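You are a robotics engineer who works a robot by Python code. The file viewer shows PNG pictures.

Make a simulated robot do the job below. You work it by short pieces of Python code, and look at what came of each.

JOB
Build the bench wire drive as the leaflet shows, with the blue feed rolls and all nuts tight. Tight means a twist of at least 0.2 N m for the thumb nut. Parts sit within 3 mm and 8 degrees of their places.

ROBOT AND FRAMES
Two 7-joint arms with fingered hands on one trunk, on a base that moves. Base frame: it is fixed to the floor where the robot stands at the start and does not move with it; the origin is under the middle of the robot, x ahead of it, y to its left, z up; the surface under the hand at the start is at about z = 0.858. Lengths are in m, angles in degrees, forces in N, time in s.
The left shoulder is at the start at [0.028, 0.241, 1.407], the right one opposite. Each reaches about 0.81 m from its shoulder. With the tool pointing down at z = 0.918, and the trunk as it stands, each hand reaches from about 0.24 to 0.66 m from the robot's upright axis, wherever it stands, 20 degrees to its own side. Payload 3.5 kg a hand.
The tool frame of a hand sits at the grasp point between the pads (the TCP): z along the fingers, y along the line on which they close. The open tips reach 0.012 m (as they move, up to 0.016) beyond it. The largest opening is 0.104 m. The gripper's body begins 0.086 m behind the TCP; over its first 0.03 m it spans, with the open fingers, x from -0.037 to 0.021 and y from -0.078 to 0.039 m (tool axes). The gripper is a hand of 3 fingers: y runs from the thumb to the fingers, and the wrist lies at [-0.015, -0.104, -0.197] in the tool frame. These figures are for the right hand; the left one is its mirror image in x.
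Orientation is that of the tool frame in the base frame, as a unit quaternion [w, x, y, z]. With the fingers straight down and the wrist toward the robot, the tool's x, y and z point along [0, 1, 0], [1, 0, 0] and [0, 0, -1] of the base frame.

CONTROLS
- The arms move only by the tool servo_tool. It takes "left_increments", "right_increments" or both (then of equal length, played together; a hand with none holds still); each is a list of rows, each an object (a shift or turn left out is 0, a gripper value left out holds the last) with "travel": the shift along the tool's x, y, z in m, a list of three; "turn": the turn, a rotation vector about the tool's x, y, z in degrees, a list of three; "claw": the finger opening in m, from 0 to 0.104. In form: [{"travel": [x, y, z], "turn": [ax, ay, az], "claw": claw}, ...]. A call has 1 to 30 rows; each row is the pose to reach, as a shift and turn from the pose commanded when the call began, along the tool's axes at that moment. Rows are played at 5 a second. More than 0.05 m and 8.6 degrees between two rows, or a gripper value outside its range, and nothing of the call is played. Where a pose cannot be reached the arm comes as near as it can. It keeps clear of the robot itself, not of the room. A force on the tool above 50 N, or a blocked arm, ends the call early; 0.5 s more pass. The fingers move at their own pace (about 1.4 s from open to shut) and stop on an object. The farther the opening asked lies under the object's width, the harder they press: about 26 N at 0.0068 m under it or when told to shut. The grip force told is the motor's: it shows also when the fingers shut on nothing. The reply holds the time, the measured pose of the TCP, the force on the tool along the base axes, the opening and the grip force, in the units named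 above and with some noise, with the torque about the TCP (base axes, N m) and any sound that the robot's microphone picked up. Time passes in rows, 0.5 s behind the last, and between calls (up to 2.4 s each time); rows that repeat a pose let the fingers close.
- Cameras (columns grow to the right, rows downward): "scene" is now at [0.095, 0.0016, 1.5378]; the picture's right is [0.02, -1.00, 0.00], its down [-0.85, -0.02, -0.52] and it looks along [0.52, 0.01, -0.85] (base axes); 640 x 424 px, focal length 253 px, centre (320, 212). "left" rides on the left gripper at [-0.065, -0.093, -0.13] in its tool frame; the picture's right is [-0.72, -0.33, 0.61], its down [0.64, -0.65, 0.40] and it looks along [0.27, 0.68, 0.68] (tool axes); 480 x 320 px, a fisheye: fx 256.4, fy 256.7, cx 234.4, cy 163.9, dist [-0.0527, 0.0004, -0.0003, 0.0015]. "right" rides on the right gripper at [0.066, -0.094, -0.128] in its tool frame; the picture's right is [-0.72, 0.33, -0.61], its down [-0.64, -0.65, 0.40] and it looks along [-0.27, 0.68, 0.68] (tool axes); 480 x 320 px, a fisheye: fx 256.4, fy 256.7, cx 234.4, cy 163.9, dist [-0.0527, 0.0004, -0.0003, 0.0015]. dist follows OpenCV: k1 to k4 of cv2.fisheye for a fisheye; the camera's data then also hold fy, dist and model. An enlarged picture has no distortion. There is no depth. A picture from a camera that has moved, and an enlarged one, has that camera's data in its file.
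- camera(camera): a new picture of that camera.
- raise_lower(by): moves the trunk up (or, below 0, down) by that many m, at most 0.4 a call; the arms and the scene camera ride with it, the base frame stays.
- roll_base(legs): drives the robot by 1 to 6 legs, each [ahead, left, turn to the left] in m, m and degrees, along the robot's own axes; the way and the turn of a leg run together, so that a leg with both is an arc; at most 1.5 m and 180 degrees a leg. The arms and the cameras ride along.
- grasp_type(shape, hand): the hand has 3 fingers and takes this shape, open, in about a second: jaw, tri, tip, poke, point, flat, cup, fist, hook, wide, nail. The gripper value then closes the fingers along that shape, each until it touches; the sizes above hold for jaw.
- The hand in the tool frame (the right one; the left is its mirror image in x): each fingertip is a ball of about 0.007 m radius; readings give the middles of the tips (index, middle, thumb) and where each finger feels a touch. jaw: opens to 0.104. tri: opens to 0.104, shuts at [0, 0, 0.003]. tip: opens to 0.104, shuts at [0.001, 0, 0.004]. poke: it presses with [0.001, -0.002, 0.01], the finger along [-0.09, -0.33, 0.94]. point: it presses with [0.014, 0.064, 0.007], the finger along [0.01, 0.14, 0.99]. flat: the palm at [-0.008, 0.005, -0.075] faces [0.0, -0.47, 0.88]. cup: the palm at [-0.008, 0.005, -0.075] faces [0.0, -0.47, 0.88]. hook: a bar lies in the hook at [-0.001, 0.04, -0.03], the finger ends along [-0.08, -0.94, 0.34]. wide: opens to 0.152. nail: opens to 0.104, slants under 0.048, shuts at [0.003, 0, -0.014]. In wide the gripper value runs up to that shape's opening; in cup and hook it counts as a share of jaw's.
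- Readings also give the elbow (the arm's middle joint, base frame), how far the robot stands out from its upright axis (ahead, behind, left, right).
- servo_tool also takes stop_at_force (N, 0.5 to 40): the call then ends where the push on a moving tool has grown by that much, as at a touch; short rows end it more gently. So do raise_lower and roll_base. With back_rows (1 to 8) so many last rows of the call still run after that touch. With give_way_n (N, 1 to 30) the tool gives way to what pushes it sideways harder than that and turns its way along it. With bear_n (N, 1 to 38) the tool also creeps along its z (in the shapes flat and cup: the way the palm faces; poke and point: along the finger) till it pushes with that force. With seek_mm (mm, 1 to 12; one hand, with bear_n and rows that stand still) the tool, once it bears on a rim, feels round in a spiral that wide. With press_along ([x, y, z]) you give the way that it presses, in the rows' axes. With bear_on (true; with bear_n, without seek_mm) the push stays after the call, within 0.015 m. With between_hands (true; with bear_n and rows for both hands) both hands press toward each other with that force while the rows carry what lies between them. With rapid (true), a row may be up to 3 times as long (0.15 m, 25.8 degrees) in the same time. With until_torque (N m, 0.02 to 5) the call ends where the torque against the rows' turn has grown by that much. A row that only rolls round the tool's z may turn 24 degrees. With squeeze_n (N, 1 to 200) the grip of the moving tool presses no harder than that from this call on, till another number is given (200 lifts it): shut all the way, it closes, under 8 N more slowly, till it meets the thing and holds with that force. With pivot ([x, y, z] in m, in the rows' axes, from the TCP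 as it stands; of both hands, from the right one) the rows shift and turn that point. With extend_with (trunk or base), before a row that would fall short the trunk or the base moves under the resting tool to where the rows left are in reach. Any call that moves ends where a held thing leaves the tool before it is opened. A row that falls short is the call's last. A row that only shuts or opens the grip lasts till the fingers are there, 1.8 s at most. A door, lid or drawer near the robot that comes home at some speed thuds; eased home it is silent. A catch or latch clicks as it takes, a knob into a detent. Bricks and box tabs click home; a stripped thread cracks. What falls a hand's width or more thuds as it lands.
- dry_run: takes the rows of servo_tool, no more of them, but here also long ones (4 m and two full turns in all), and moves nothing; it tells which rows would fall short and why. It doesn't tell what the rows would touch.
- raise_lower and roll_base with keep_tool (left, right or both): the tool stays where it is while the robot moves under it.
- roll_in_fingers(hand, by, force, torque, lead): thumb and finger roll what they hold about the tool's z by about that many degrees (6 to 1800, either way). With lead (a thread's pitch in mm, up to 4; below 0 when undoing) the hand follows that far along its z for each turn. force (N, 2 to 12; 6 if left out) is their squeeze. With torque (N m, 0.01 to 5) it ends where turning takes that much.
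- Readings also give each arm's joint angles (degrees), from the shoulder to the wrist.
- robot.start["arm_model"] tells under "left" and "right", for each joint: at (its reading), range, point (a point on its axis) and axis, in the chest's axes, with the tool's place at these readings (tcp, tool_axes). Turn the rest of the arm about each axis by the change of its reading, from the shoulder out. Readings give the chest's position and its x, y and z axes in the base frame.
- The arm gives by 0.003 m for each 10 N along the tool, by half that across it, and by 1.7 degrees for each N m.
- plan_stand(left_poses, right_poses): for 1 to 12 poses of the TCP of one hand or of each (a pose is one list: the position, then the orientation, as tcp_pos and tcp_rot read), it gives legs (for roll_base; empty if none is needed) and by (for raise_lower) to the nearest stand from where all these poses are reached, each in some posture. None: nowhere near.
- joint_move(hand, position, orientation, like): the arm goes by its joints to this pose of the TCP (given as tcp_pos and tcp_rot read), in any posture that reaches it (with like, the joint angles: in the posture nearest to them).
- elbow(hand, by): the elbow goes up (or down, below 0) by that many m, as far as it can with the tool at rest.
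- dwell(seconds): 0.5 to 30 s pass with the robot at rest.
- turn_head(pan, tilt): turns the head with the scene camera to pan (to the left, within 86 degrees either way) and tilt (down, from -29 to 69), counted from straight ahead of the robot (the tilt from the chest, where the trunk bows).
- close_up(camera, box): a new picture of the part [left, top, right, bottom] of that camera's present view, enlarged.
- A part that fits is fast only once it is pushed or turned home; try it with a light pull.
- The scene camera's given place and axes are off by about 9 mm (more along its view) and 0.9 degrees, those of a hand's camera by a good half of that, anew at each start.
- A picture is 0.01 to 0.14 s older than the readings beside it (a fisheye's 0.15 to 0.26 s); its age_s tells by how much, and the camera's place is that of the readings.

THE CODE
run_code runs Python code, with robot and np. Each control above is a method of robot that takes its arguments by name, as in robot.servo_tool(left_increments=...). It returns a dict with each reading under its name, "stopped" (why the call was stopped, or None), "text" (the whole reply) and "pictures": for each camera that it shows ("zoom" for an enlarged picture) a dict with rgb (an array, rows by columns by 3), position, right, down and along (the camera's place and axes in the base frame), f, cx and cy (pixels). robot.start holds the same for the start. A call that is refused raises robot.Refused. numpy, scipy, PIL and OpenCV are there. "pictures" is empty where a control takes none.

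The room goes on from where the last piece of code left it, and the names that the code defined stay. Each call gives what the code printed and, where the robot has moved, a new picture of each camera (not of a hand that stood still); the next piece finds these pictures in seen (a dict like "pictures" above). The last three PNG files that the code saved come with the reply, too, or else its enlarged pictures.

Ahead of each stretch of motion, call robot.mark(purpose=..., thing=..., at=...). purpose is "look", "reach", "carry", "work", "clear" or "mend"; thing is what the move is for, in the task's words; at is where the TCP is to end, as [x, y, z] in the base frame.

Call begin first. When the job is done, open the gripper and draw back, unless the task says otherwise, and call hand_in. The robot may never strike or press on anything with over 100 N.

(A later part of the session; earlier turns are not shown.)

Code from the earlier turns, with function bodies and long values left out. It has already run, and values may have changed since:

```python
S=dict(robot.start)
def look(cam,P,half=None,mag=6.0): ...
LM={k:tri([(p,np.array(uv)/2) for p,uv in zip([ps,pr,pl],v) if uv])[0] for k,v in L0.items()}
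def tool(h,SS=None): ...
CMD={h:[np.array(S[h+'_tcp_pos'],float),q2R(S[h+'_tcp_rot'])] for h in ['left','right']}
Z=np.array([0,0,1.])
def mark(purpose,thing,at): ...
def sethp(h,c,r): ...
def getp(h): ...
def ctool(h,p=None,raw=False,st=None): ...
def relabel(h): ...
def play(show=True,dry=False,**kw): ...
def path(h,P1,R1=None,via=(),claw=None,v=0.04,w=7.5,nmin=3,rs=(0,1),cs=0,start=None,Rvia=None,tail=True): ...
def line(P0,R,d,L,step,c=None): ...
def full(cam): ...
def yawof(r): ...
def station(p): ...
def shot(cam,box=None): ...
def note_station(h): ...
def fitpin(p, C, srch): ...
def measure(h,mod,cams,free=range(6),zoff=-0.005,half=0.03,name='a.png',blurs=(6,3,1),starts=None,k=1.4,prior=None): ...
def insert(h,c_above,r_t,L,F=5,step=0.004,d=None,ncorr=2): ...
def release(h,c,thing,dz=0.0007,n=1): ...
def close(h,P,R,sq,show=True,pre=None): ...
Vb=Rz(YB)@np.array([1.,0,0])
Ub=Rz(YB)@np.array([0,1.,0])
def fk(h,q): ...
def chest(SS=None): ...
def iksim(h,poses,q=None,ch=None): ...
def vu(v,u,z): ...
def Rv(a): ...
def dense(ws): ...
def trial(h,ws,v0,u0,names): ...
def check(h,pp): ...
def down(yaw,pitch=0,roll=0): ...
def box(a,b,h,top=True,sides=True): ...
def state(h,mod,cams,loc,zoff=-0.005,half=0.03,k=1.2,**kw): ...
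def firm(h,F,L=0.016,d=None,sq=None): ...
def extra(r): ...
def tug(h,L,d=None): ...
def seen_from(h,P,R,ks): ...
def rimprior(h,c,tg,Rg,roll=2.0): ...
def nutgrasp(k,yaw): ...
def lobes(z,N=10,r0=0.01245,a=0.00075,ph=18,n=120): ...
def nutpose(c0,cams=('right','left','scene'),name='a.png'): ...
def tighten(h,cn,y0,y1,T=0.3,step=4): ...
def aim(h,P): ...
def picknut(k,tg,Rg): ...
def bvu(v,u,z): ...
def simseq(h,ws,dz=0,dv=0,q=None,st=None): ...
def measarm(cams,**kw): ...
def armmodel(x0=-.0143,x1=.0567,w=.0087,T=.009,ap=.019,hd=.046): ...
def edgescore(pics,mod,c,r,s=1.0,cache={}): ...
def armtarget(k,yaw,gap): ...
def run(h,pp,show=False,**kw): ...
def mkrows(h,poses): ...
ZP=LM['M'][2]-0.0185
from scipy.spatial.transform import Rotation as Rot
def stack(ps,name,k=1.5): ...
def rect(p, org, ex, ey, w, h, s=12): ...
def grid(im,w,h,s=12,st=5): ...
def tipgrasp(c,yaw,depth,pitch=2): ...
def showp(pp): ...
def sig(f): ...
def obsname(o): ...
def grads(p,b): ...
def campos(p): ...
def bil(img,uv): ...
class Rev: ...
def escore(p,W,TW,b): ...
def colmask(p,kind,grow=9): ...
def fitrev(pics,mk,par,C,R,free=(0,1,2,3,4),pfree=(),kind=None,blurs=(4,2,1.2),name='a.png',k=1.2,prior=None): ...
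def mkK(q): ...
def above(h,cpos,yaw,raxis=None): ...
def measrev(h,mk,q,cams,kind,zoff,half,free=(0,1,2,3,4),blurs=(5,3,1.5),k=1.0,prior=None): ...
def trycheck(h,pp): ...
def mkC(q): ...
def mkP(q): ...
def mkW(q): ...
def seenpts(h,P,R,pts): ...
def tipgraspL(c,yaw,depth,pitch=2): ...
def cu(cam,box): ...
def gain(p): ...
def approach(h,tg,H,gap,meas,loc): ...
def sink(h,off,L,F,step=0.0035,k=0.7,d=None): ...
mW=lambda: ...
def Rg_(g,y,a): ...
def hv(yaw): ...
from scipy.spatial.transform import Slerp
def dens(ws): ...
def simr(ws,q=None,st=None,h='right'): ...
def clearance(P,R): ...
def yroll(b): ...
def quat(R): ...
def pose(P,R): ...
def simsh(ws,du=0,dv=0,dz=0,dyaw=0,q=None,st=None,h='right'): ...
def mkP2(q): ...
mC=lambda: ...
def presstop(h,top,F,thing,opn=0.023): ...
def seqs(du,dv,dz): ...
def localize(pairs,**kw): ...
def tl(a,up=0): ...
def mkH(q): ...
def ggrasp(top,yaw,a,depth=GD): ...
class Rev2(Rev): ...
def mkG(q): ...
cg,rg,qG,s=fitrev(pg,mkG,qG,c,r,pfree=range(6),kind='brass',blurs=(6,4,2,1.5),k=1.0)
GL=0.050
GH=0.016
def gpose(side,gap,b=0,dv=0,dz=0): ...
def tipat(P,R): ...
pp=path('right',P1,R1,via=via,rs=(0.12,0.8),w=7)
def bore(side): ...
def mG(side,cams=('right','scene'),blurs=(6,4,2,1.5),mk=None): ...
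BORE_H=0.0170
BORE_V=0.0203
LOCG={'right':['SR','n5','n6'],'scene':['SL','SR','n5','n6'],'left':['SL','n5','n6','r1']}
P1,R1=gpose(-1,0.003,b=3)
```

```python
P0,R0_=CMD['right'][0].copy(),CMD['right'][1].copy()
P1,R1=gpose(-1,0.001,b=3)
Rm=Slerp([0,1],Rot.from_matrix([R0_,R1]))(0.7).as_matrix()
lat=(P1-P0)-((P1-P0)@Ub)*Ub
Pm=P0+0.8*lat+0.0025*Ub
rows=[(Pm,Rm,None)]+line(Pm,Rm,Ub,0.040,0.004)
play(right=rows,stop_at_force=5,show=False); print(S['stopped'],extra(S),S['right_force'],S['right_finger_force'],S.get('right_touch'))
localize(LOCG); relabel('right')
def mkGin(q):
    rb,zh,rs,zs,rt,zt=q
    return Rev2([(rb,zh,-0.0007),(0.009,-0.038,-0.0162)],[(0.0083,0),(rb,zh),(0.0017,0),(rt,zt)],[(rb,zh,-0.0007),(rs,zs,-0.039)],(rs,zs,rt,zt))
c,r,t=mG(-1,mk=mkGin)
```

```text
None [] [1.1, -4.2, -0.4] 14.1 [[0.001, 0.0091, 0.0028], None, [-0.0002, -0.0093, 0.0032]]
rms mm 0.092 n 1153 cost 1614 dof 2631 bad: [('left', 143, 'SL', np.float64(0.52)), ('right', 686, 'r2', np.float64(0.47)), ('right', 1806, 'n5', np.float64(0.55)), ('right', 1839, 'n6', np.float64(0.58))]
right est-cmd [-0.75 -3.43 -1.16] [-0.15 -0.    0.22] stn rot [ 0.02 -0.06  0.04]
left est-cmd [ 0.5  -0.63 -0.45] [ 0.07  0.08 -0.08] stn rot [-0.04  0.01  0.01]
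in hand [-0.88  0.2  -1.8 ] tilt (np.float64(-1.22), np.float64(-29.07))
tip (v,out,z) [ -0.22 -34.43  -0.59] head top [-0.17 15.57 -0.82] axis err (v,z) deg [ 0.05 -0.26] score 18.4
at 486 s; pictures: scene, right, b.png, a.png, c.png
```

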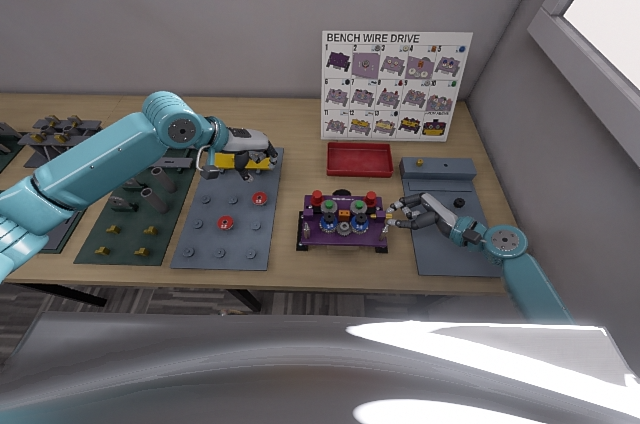

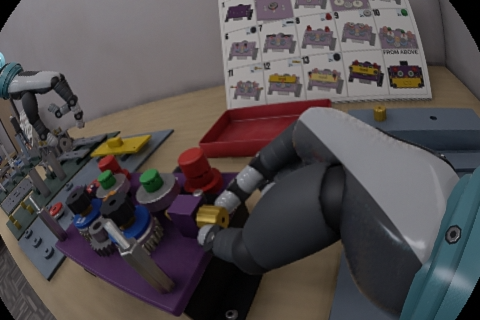

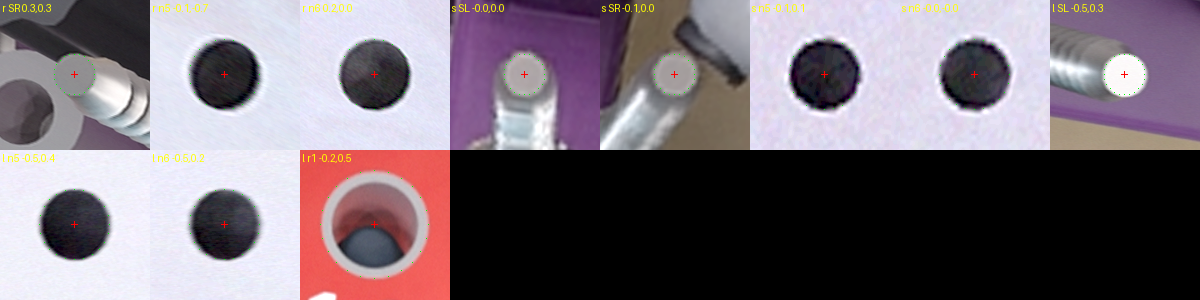

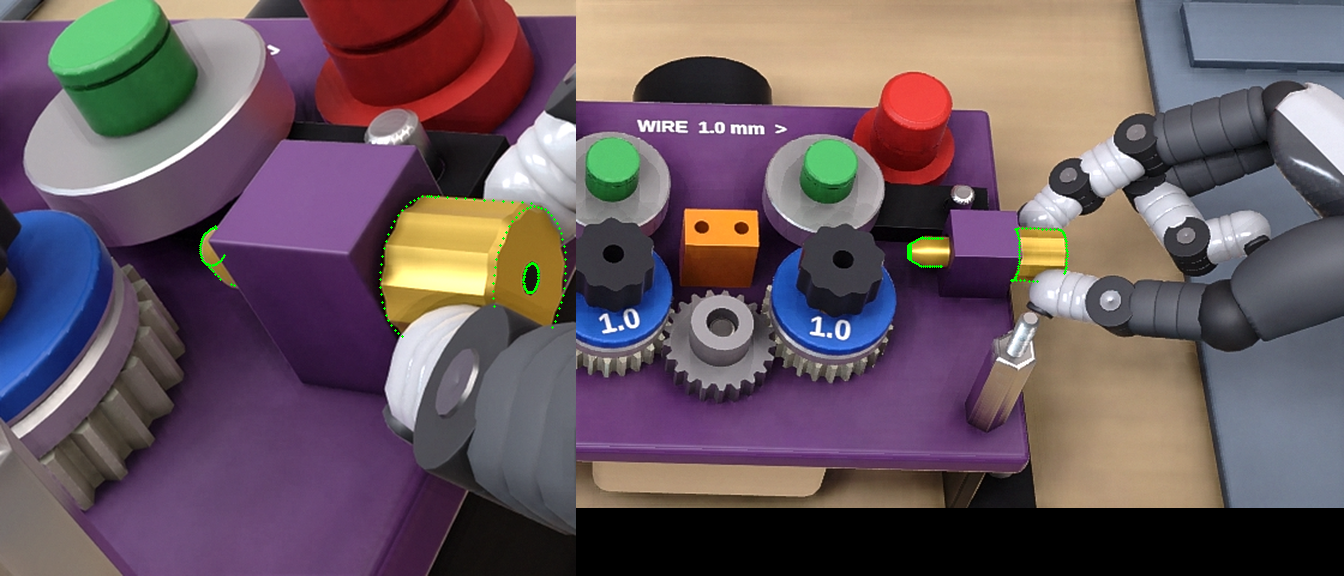

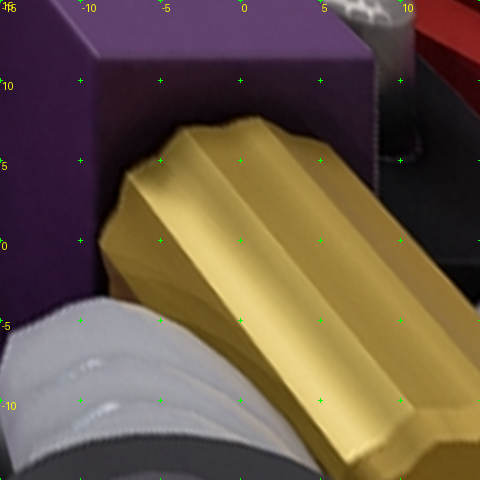

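```python
P0,Rs=CMD['right'][0].copy(),CMD['right'][1].copy()
mark('work','brass wire guide',P0)
play(right=line(P0,Rs,Ub,0.012,0.002),stop_at_force=12,squeeze_n=20,show=False); print(S['stopped'],extra(S),S['right_force'],S['right_finger_force'],S.get('right_touch'))
localize(LOCG); relabel('right')
c,r,t=mG(-1,mk=mkGin)
```

```text
stopped in row 6 (right hand): the force on the tool changed by as much as was asked; the commanded pose now lies on the row's line, as far along as the tool got [] [-1.3, -6.4, -2.2] 20.0 [[0.0088, 0.0088, 0.0052], None, [-0.002, -0.0072, 0.0012]]
rms mm 0.092 n 1164 cost 1627 dof 2656 bad: [('left', 143, 'SL', np.float64(0.52)), ('right', 686, 'r2', np.float64(0.47)), ('right', 1806, 'n5', np.float64(0.55)), ('right', 1839, 'n6', np.float64(0.58))]
right est-cmd [-0.47  0.69 -0.33] [ 0.14 -0.04 -0.2 ] stn rot [0.01 0.   0.01]
left est-cmd [ 0.14  0.12 -0.33] [ 0.09  0.08 -0.06] stn rot [-0.04  0.01  0.02]
in hand [-2.98  2.4  -3.37] tilt (np.float64(5.76), np.float64(-33.12))
tip (v,out,z) [ -2.44 -34.21   2.08] head top [ 2.47 15.44 -1.25] axis err (v,z) deg [ 5.63 -3.81] score 14.0
at 488 s; pictures: scene, b.png, a.png, c.png
```

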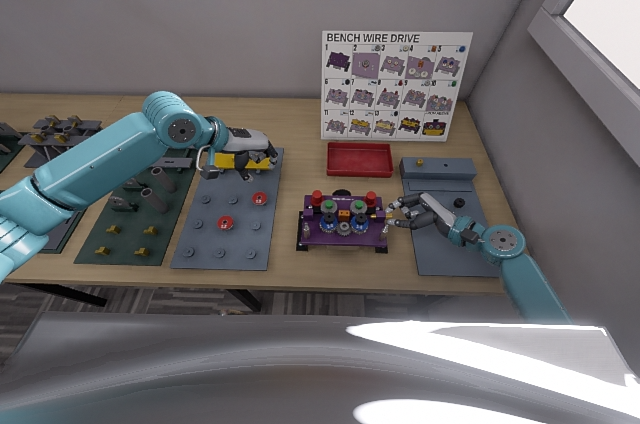

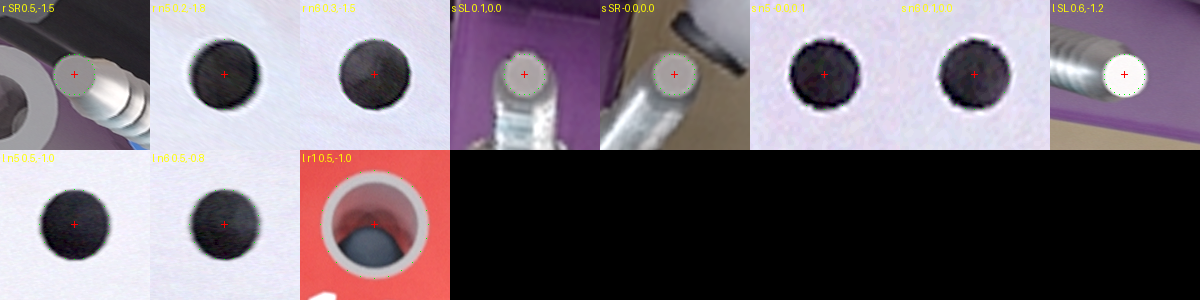

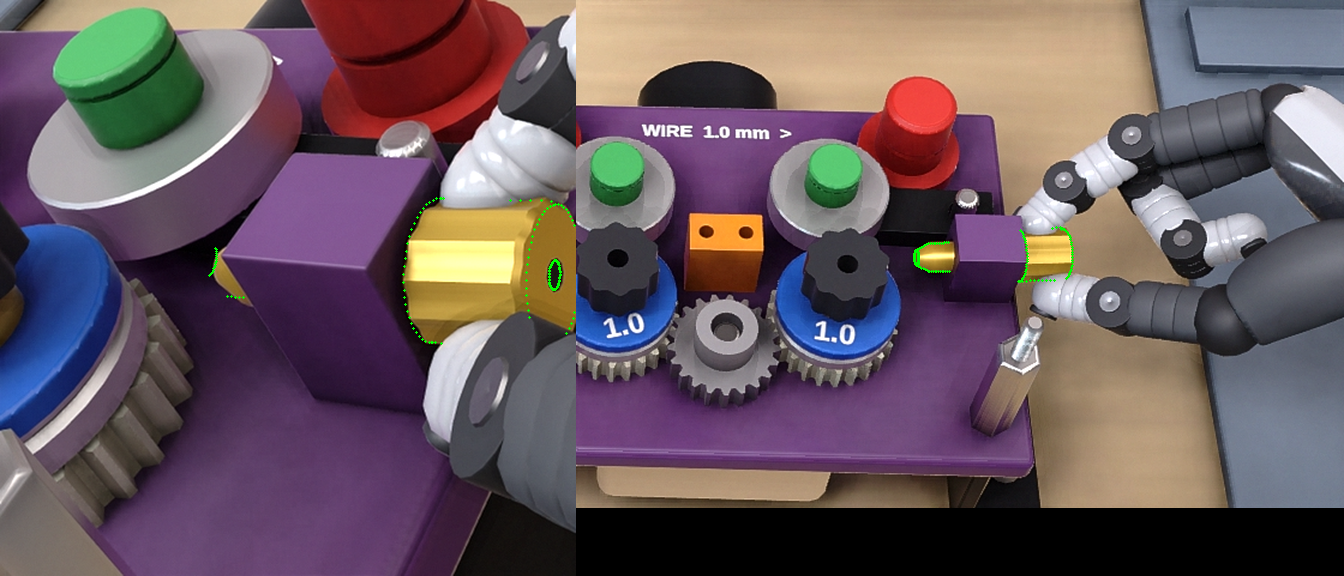

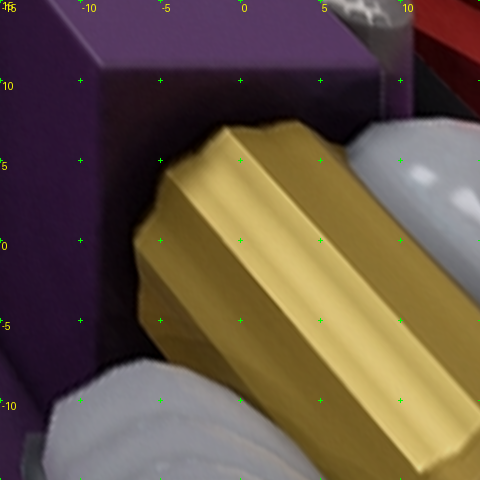

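```python
P0,Rs=CMD['right'][0].copy(),CMD['right'][1].copy()
mark('work','brass wire guide',P0-0.002*Ub)
P1=P0-0.0055*Ub+0.0008*Z
play(right=[(P0+(P1-P0)*f,Rs,None) for f in (0.3,0.6,0.8,1,1,1)],squeeze_n=10,show=False); print(S['stopped'],extra(S),S['right_force'],S.get('right_mean force'),S['right_finger_force'],S.get('right_touch'))
localize(LOCG); relabel('right')
ct=bore(-1)-0.0165*Ub; c,r=getp('right'); r0=np.c_[Vb,np.cross(-Ub,Vb),-Ub]; sethp('right',ct,r0)
c,r,t=mG(-1,mk=mkGin)
```

```text
None [] [0.1, -0.1, 1.0] [-0.34, 0.47, 0.42] 10.2 [[0.0009, 0.0082, 0.0031], None, [-0.0047, -0.0085, 0.0009]]
rms mm 0.092 n 1175 cost 1640 dof 2684 bad: [('left', 143, 'SL', np.float64(0.52)), ('right', 686, 'r2', np.float64(0.47)), ('right', 1806, 'n5', np.float64(0.55)), ('right', 1839, 'n6', np.float64(0.58))]
right est-cmd [-0.14  2.12  0.57] [ 0.44 -0.17  0.45] stn rot [-0.02 -0.01 -0.01]
left est-cmd [ 0.38 -0.34 -0.63] [-0.03  0.08 -0.08] stn rot [-0.06 -0.03  0.03]
in hand [-1.83  0.42 -1.29] tilt (np.float64(-1.18), np.float64(-28.52))
in hand [-4.91  1.1  -3.29] tilt (np.float64(-1.24), np.float64(-30.77))
tip (v,out,z) [  0.76 -30.25   0.25] head top [ 0.83 19.72 -1.71] axis err (v,z) deg [ 0.08 -2.24] score 14.2
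at 489 s; pictures: scene, b.png, a.png, c.png
```

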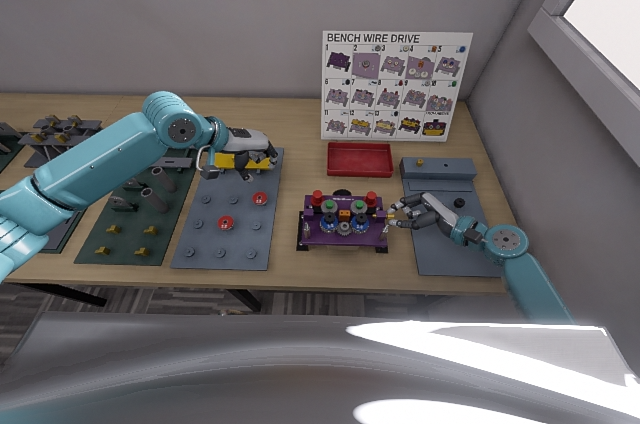

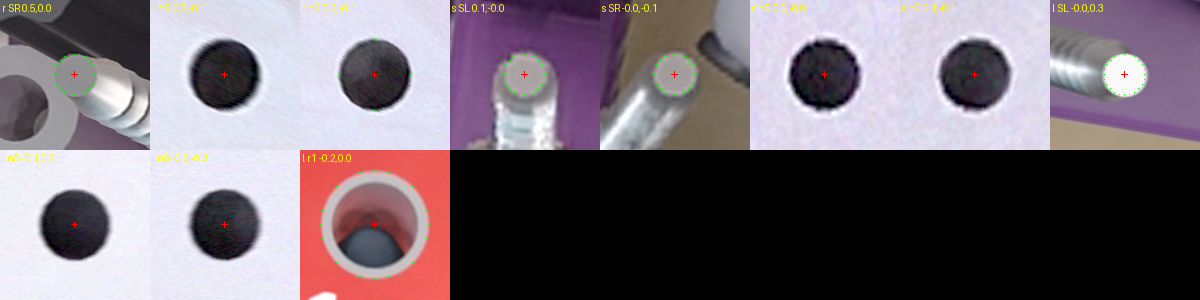

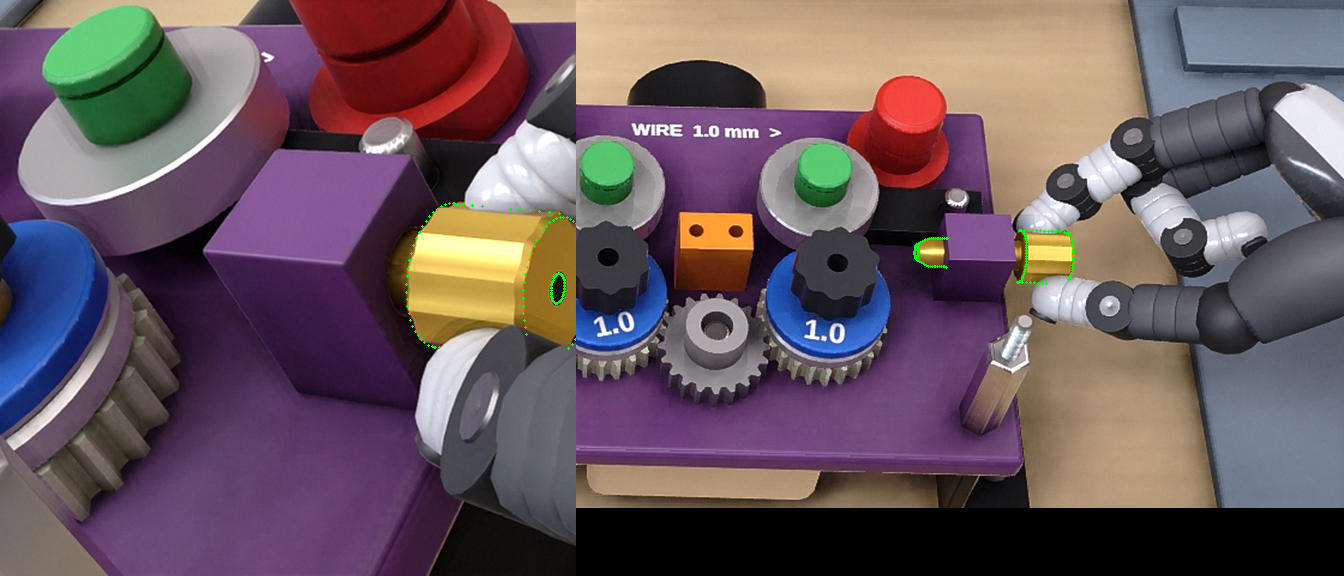

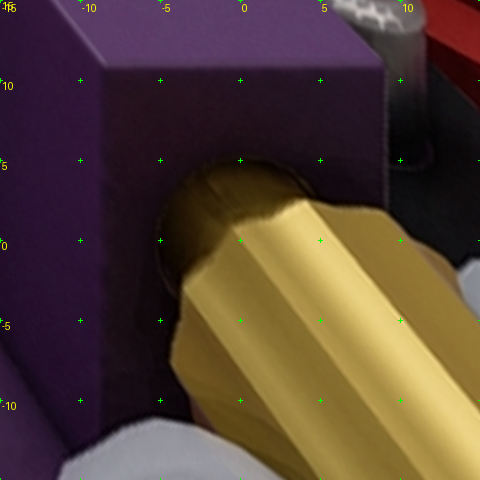

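```python
import inspect
print(CMD['right'][0], tool('right')[0]); print(np.round(CMD['right'][1],3))
print({k:S[k] for k in S if k not in('pictures','text')})
```

```text
[ 0.4363 -0.1087  0.9372] [ 0.4358 -0.1087  0.9384]
[[ 0.026  0.988  0.155]
 [ 0.48  -0.148  0.865]
 [ 0.877  0.052 -0.478]]
{'stopped': None, 'clock': 489.1, 'left_tcp_pos': [0.5655, 0.1854, 0.9951], 'left_tcp_rot': [0.014, 0.961, 0.276, 0.007], 'left_force': [0.6, -0.5, -0.1], 'left_wrist_torque': [0.03, 0.02, 0.0], 'left_opening': 0.0455, 'left_finger_force': 0.0, 'left_shape': 'tip', 'left_fingertips': [[0.0006, 0.0301, 0.0045], [0.0095, -0.0035, -0.0466], [0.0006, -0.0314, 0.0027]], 'left_joint angles': [46.9, 42.4, -53.8, 102.1, 59.7, -58.8, -2.1], 'left_elbow': [0.3466, 0.5042, 1.1693], 'right_tcp_pos': [0.4358, -0.1087, 0.9384], 'right_tcp_rot': [-0.317, 0.643, 0.571, 0.401], 'right_force': [0.1, -0.1, 1.0], 'right_wrist_torque': [0.03, 0.02, 0.02], 'right_opening': 0.0141, 'right_finger_force': 10.2, 'right_shape': 'tip', 'right_fingertips': [[0.0012, 0.0107, 0.0024], [-0.0095, -0.0028, -0.0597], [-0.0047, -0.0125, 0.0022]], 'right_joint angles': [-6.0, 26.1, -4.5, 98.4, 88.4, -44.1, -3.1], 'right_elbow': [0.0279, -0.2526, 1.0563], 'trunk travel left (down, up)': [-0.424, 0.33], 'robot x, y, heading': [0.062, 0.12, -9.5], 'stands out': [0.528, 0.24, 0.503, 0.435], 'chest position': [0.0807, 0.1165, 1.3302], 'chest axes': [[0.9854, -0.1628, -0.0498], [0.163, 0.9866, 0.0], [0.0492, -0.0081, 0.9988]], 'head pan, tilt': [1.3, 58.7], 'arm_model': {'left': {'at': [13.15, 12.3, -15.79, 142.15, 4.42, -114.55, 21.36], 'range': [[-66.0, 170.0], [-23.0, 147.0], [-147.0, 147.0], [2.0, 144.0], [-164.0, 164.0], [-115.0, 115.0], [-172.0, 172.0]], 'point': [[0.02, 0.1735, 0.0], [0.02, 0.2405, 0.0], [0.0401,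 0.2598, -0.0861], [0.1143, 0.2971, -0.2823], [0.1761, 0.2653, -0.2196], [0.2533, 0.2026, -0.0585], [0.2873, 0.2026, -0.1017]], 'axis': [[0.0, -1.0, 0.0], [0.9738, 0.0, 0.2274], [-0.2222, -0.213, 0.9514], [-0.2183, -0.9402, -0.2615], [-0.4076, 0.3313, -0.8509], [-0.2861, -0.9313, -0.2256], [-0.6195, 0.0001, 0.785]], 'slides': [False, False, False, False, False, False, False], 'tcp': [0.3621, 0.1875, -0.2533], 'tool_axes': [[0.0002, 1.0, -0.0001], [0.9998, -0.0002, 0.0223], [0.0223, -0.0001, -0.9998]]}, 'right': {'at': [25.2, 13.21, -12.07, 126.09, 10.45, -110.03, 18.57], 'range': [[-66.0, 170.0], [-23.0, 147.0], [-147.0, 147.0], [2.0, 144.0], [-164.0, 164.0], [-115.0, 115.0], [-172.0, 172.0]], 'point': [[0.02, -0.1735, 0.0], [0.02, -0.2405, 0.0], [0.0575, -0.2612, -0.0797], [0.171, -0.3036, -0.255], [0.2394, -0.2788, -0.196], [0.3316, -0.2222, -0.0407], [0.3657, -0.2222, -0.0839]], 'axis': [[0.0, -1.0, 0.0], [-0.9049, 0.0, -0.4257], [0.4144, -0.2286, -0.8809], [0.0941, -0.952, 0.2913], [0.4873, 0.2992, 0.8204], [0.25, -0.948, 0.1972], [0.6191, -0.0002, -0.7853]], 'slides': [False, False, False, False, False, False, False], 'tcp': [0.4403, -0.2071, -0.2356], 'tool_axes': [[0.0002, 1.0, -0.0001], [0.9998, -0.0002, 0.0219], [0.0219, -0.0001, -0.9998]]}}, "left joints allow a turn about the tool's z of": [160.0, -100.0], 'stopped in row 9 (left hand)': "the force on the tool changed by as much as was asked; the commanded pose now lies on the row's line, as far along as the tool got", 'stopped in row 6 (left hand)': "the force on the tool changed by as much as was asked; the commanded pose now lies on the row's line, as far along as the tool got", 'stopped in row 3 (left hand)': "the force on the tool changed by as much as was asked; the commanded pose now lies on the row's line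, as far along as the tool got", 'stopped in row 12 (left hand)': "the force on the tool changed by as much as was asked; the commanded pose now lies on the row's line, as far along as the tool got", "right joints allow a turn about the tool's z of": [180.0, -110.0], 'the right forearm leant on something, up to 17 N': '', 'stops so far': 1, 'stopped in row 7 (right hand)': "the force on the tool changed by as much as was asked; the commanded pose now lies on the row's line, as far along as the tool got", 'the right forearm leant on something, up to 5 N': '', 'stopped in row 5 (right hand)': "the force on the tool changed by as much as was asked; the commanded pose now lies on the row's line, as far along as the tool got", 'stopped in row 4 (right hand)': "the force on the tool changed by as much as was asked; the commanded pose now lies on the row's line, as far along as the tool got", 'stopped in row 3 (right hand)': "the force on the tool changed by as much as was asked; the commanded pose now lies on the row's line, as far along as the tool got", 'stopped in row 10 (left hand)': "the force on the tool changed by as much as was asked; the commanded pose now lies on the row's line, as far along as the tool got", 'stopped in row 9 (right hand)': "the force on the tool changed by as much as was asked; the commanded pose now lies on the row's line, as far along as the tool got", 'fingers rolled': 415.0, 'strokes': 12, 'stopped in row 10 (right hand)': "the force on the tool changed by as much as was asked; the commanded pose now lies on the row's line, as far along as the tool got", 'stopped in row 11 (right hand)': 'the torque grew by the amount asked; the commanded pose is now the measured one', 'stopped in row 8 (right hand)': "the force on the tool changed by as much as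 was asked; the commanded pose now lies on the row's line, as far along as the tool got", 'heard': 'snap', 'stopped in row 6 (right hand)': "the force on the tool changed by as much as was asked; the commanded pose now lies on the row's line, as far along as the tool got", 'stopped in row 12 (right hand)': "the force on the tool changed by as much as was asked; the commanded pose now lies on the row's line, as far along as the tool got", 'right_touch': [[0.0009, 0.0082, 0.0031], None, [-0.0047, -0.0085, 0.0009]], 'left_mean force': [0.16, 0.07, 0.05], 'right_mean force': [-0.34, 0.47, 0.42]}
at 489 s; pictures: none, as the robot has not moved
```

```python
r=robot.camera(camera='right'); r2=robot.camera(camera='scene')
from PIL import Image
Image.fromarray(r['pictures']['right']['rgb']).resize((960,640)).save('a.png')
Image.fromarray(r2['pictures']['scene']['rgb']).resize((1280,848)).save('b.png')
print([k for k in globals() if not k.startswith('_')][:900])
```

```text
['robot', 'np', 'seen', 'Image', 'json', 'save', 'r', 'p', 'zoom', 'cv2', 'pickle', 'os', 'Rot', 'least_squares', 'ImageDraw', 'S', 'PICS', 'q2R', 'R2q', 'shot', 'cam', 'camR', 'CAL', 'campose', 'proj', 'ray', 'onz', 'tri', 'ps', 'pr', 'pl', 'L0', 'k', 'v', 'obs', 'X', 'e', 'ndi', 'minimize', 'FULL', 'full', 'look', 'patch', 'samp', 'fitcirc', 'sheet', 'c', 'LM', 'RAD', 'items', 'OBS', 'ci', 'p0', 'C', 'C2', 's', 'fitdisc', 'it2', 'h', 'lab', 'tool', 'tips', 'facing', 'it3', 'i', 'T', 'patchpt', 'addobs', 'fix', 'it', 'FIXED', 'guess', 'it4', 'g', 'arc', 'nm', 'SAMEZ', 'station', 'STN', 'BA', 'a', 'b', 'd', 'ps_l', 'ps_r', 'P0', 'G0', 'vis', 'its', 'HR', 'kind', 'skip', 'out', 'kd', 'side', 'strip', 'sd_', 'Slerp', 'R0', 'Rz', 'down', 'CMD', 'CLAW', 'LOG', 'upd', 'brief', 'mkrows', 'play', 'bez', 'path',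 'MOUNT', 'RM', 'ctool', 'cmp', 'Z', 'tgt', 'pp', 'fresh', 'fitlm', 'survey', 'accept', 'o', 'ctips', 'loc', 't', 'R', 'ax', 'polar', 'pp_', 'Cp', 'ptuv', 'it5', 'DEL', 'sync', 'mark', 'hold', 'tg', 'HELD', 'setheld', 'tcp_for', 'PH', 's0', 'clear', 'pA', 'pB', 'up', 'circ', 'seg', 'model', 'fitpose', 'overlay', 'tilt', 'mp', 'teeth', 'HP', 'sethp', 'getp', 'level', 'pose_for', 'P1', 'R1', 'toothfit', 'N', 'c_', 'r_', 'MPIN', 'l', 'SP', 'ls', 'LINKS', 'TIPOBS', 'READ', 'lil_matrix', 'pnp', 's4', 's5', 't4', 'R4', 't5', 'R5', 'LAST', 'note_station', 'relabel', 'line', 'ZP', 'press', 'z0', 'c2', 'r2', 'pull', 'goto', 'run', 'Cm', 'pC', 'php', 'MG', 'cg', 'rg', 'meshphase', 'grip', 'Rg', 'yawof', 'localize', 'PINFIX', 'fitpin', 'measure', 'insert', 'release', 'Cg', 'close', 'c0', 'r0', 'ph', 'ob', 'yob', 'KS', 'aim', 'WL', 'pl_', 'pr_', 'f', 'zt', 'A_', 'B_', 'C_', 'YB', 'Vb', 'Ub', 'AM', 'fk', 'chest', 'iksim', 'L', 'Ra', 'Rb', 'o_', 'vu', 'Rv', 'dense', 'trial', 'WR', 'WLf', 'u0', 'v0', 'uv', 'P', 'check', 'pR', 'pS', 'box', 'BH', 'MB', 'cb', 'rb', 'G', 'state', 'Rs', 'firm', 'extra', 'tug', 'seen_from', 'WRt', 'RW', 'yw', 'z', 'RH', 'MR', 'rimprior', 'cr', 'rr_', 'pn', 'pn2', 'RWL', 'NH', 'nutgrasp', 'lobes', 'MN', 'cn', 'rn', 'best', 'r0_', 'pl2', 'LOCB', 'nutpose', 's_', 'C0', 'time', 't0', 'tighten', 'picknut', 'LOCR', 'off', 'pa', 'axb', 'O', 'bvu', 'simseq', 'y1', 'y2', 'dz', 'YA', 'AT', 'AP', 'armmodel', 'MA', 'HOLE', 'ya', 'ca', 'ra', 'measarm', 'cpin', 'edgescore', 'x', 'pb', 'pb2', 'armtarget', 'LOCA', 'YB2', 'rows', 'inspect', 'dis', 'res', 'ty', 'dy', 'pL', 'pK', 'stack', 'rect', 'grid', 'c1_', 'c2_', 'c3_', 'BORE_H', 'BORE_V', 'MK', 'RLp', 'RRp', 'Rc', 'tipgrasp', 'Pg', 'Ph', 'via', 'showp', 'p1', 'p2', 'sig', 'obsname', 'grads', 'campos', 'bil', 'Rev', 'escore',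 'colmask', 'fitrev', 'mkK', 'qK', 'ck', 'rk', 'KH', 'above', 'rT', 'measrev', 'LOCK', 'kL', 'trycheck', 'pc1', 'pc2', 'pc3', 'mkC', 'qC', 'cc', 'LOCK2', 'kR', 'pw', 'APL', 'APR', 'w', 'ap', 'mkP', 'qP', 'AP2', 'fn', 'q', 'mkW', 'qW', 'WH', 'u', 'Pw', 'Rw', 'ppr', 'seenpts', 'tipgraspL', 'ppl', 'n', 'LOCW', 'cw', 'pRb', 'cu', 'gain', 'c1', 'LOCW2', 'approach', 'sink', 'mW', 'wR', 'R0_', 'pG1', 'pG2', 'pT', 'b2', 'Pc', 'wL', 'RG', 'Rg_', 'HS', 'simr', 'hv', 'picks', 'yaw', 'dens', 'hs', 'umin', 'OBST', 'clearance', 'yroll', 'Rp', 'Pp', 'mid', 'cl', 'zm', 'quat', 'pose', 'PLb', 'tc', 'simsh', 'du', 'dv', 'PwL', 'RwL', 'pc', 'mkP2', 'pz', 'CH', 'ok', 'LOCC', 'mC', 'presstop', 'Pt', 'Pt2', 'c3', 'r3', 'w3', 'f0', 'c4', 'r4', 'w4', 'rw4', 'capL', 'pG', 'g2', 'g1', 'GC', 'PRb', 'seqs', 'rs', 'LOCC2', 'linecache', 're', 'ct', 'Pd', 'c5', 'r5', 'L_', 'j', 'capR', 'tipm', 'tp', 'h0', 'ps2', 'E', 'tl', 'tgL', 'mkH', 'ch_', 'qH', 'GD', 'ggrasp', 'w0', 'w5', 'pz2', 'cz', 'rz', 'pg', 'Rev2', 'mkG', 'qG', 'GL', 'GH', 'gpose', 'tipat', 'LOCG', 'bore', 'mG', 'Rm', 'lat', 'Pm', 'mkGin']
at 489 s; pictures: a.png, b.png
```

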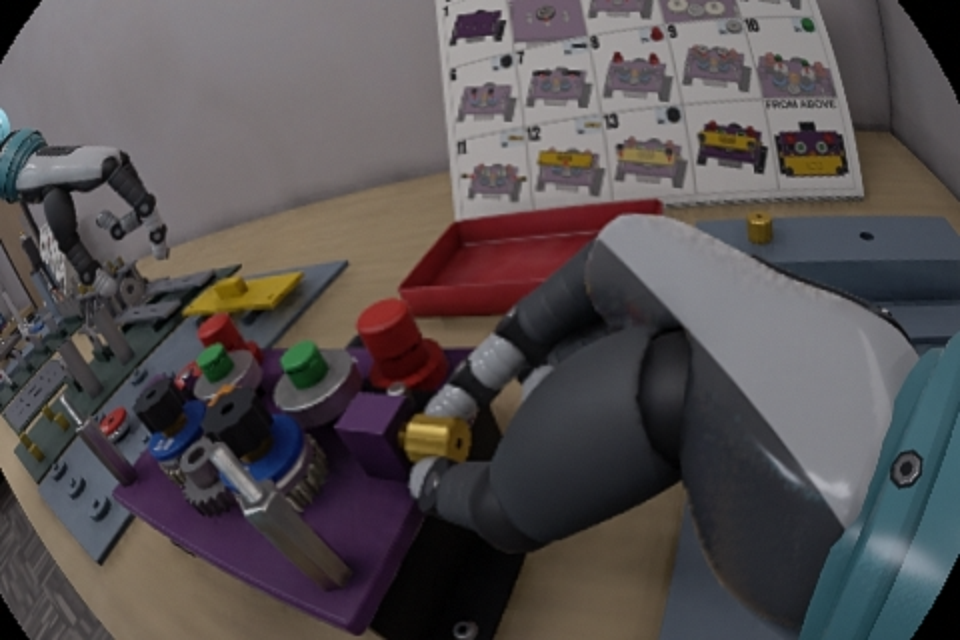

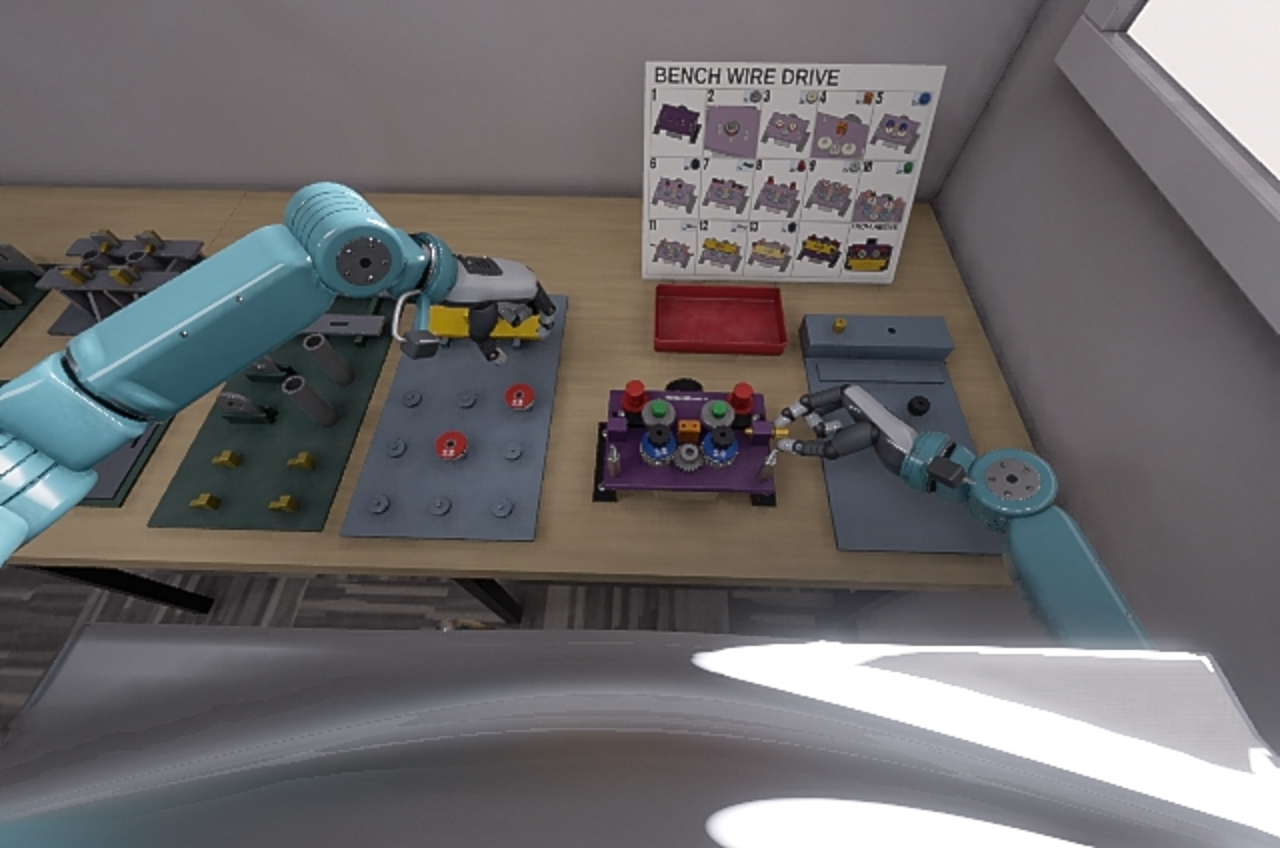

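```python
z=robot.close_up(camera='right',box=[150,160,270,240]); Image.fromarray(z['pictures']['zoom']['rgb']).save('a.png')
```

```text
at 489 s; pictures: a.png
```

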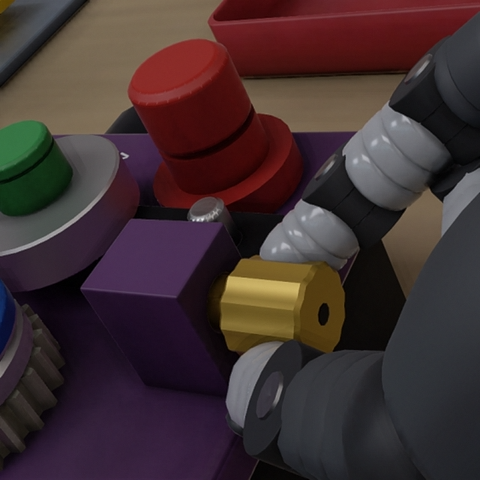

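```python
full('right'); full('scene')
t,R=ctool('right'); f3=lambda x:np.round(np.r_[(x-bore(-1))@Vb,-(x-bore(-1))@Ub,(x-bore(-1))[2]]*1000,1)
print('tcp',f3(t),'cmd',f3(CMD['right'][0]))
for tp in S['right_fingertips']: print(f3(t+R@np.array(tp)))
print(LOCG); print(qG,GL,GH)
```

```text
tcp [-0.5 14.5  1. ] cmd [-0.5 14.5  1. ]
[10.1 11.6  1.4]
[-3.3 71.5 21. ]
[-12.7  15.   -4.9]
{'right': ['SR', 'n5', 'n6'], 'scene': ['SL', 'SR', 'n5', 'n6'], 'left': ['SL', 'n5', 'n6', 'r1']}
[ 0.0087 -0.0155  0.0047 -0.0456  0.0025 -0.0498] 0.05 0.016
at 489 s; pictures: none, as the robot has not moved
```

```python
h='right'
P0,Rs=CMD[h][0].copy(),CMD[h][1].copy()
Pt=bore(-1)-0.0320*Ub+0.0005*Z-Rs@np.array([0.0006,0,0.004])
print(f3(Pt))
mark('work','right brass guide',Pt+0.008*Ub)
rows=[(P0,Rs,0.026),(P0+0.35*(Pt-P0),Rs,None),(P0+0.85*(Pt-P0),Rs,None),(Pt,Rs,None),(Pt,Rs,0.0)]
r=play(right=rows,squeeze_n=8,show=False); print(r['stopped'],S['right_fingertips'],S.get('right_touch'),S['right_force'],S['right_opening'],extra(r))
full('right');t,R=ctool('right')
for tp in S['right_fingertips']: print(f3(t+R@np.array(tp)))
z=cu('right',[130,160,250,240]); Image.fromarray(z['rgb']).save('a.png')
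z=look('scene',bore(-1),0.04); Image.fromarray(z['rgb']).save('b.png')
```

```text
[-0.  35.8  1.9]
None [[0.0004, 0.004, 0.0044], [-0.0081, -0.0028, -0.047], [0.0003, -0.0079, 0.003]] None [0.7, -0.2, 0.2] 0.0002 []
[ 3.7 30.9 -0.8]
[-3.1 80.2 16. ]
[-8.2 32.4 -0.8]
at 493 s; pictures: scene, right, a.png, b.png
```

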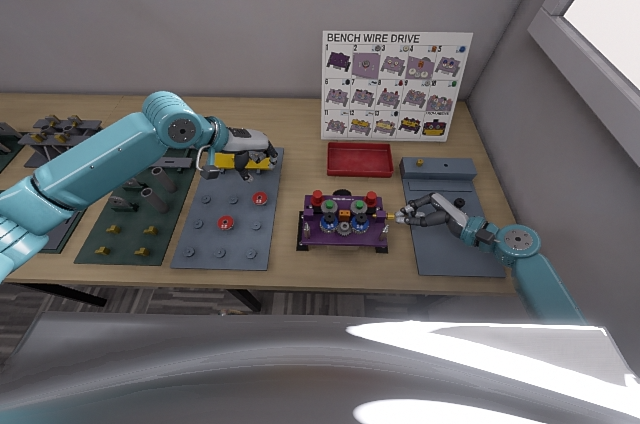

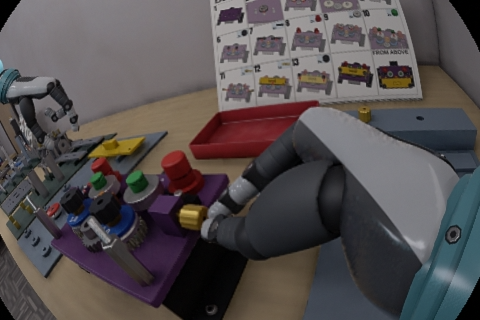

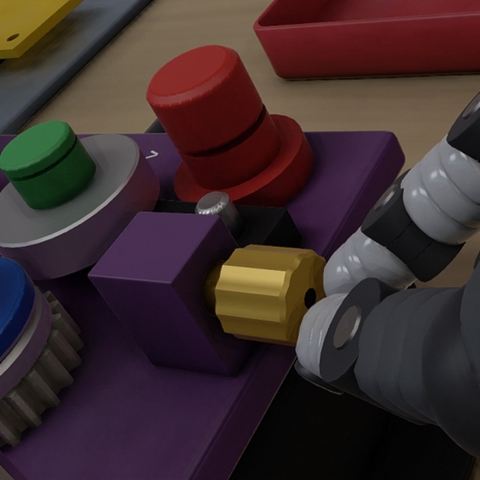

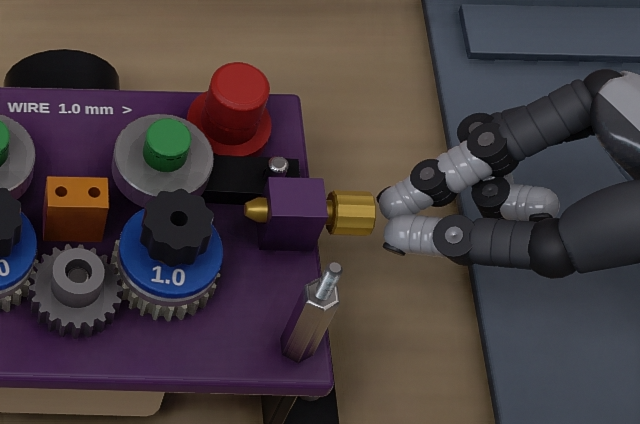

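```python
P0,Rs=CMD[h][0].copy(),CMD[h][1].copy()
mark('work','right brass guide',P0+0.012*Ub)
r=play(right=line(P0+0.0005*Z,Rs,Ub,0.022,0.0025),stop_at_force=26,show=False)
print(r['stopped'],S['right_force'],S['right_fingertips'],S.get('right_touch'),extra(r))
full('right');t,R=ctool('right')
for tp in S['right_fingertips']: print(f3(t+R@np.array(tp)))
z=cu('right',[130,160,250,240]); Image.fromarray(z['rgb']).save('a.png')
z=look('scene',bore(-1),0.04); Image.fromarray(z['rgb']).save('b.png')
```

```text
None [-4.3, -22.1, -0.4] [[0.0011, 0.0006, 0.0028], [-0.0081, -0.0028, -0.047], [-0.0002, -0.0109, 0.0042]] [[0.0044, 0.0031, 0.0092], None, None] []
[ 3.2 23.2  2.1]
[-0.5 71.2 18.1]
[-8.2 22.7 -0.4]
at 495 s; pictures: scene, right, a.png, b.png
```

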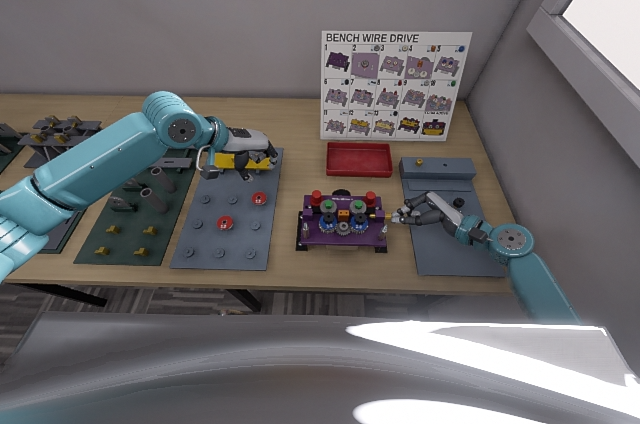

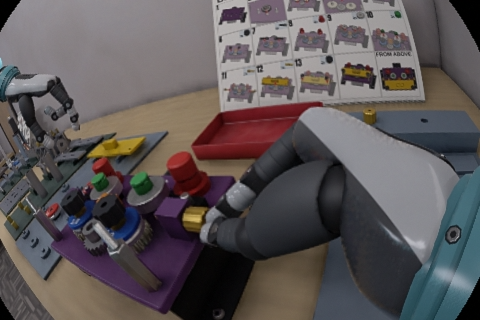

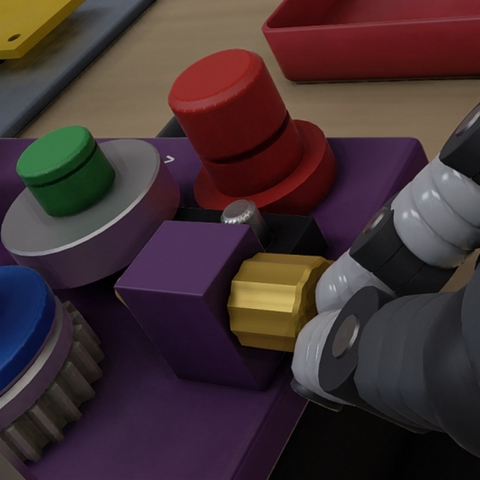

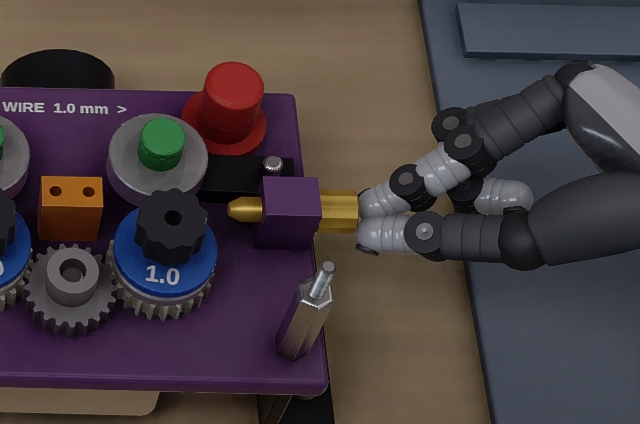

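```python
P0,Rs=CMD[h][0].copy(),CMD[h][1].copy()
mark('work','right brass guide',P0)
r=play(right=line(P0,Rs,Ub,0.005,0.0017),show=False)
print(r['stopped'],S['right_force'],S['right_fingertips'],S.get('right_touch'),extra(r))
z=cu('right',[130,160,250,240]); Image.fromarray(z['rgb']).save('a.png')
z=cu('right',[220,55,340,115]); Image.fromarray(z['rgb']).resize((960,960)).save('b.png')
z=cu('scene',[318,100,398,153]); Image.fromarray(z['rgb']).resize((1280,848)).save('c.png')
```

```text
None [-7.4, -30.7, -0.1] [[0.0027, -0.0007, 0.0015], [-0.0081, -0.0028, -0.047], [-0.0014, -0.0113, 0.0036]] [[0.0041, 0.0015, 0.0088], None, None] []
at 496 s; pictures: scene, a.png, b.png, c.png
```

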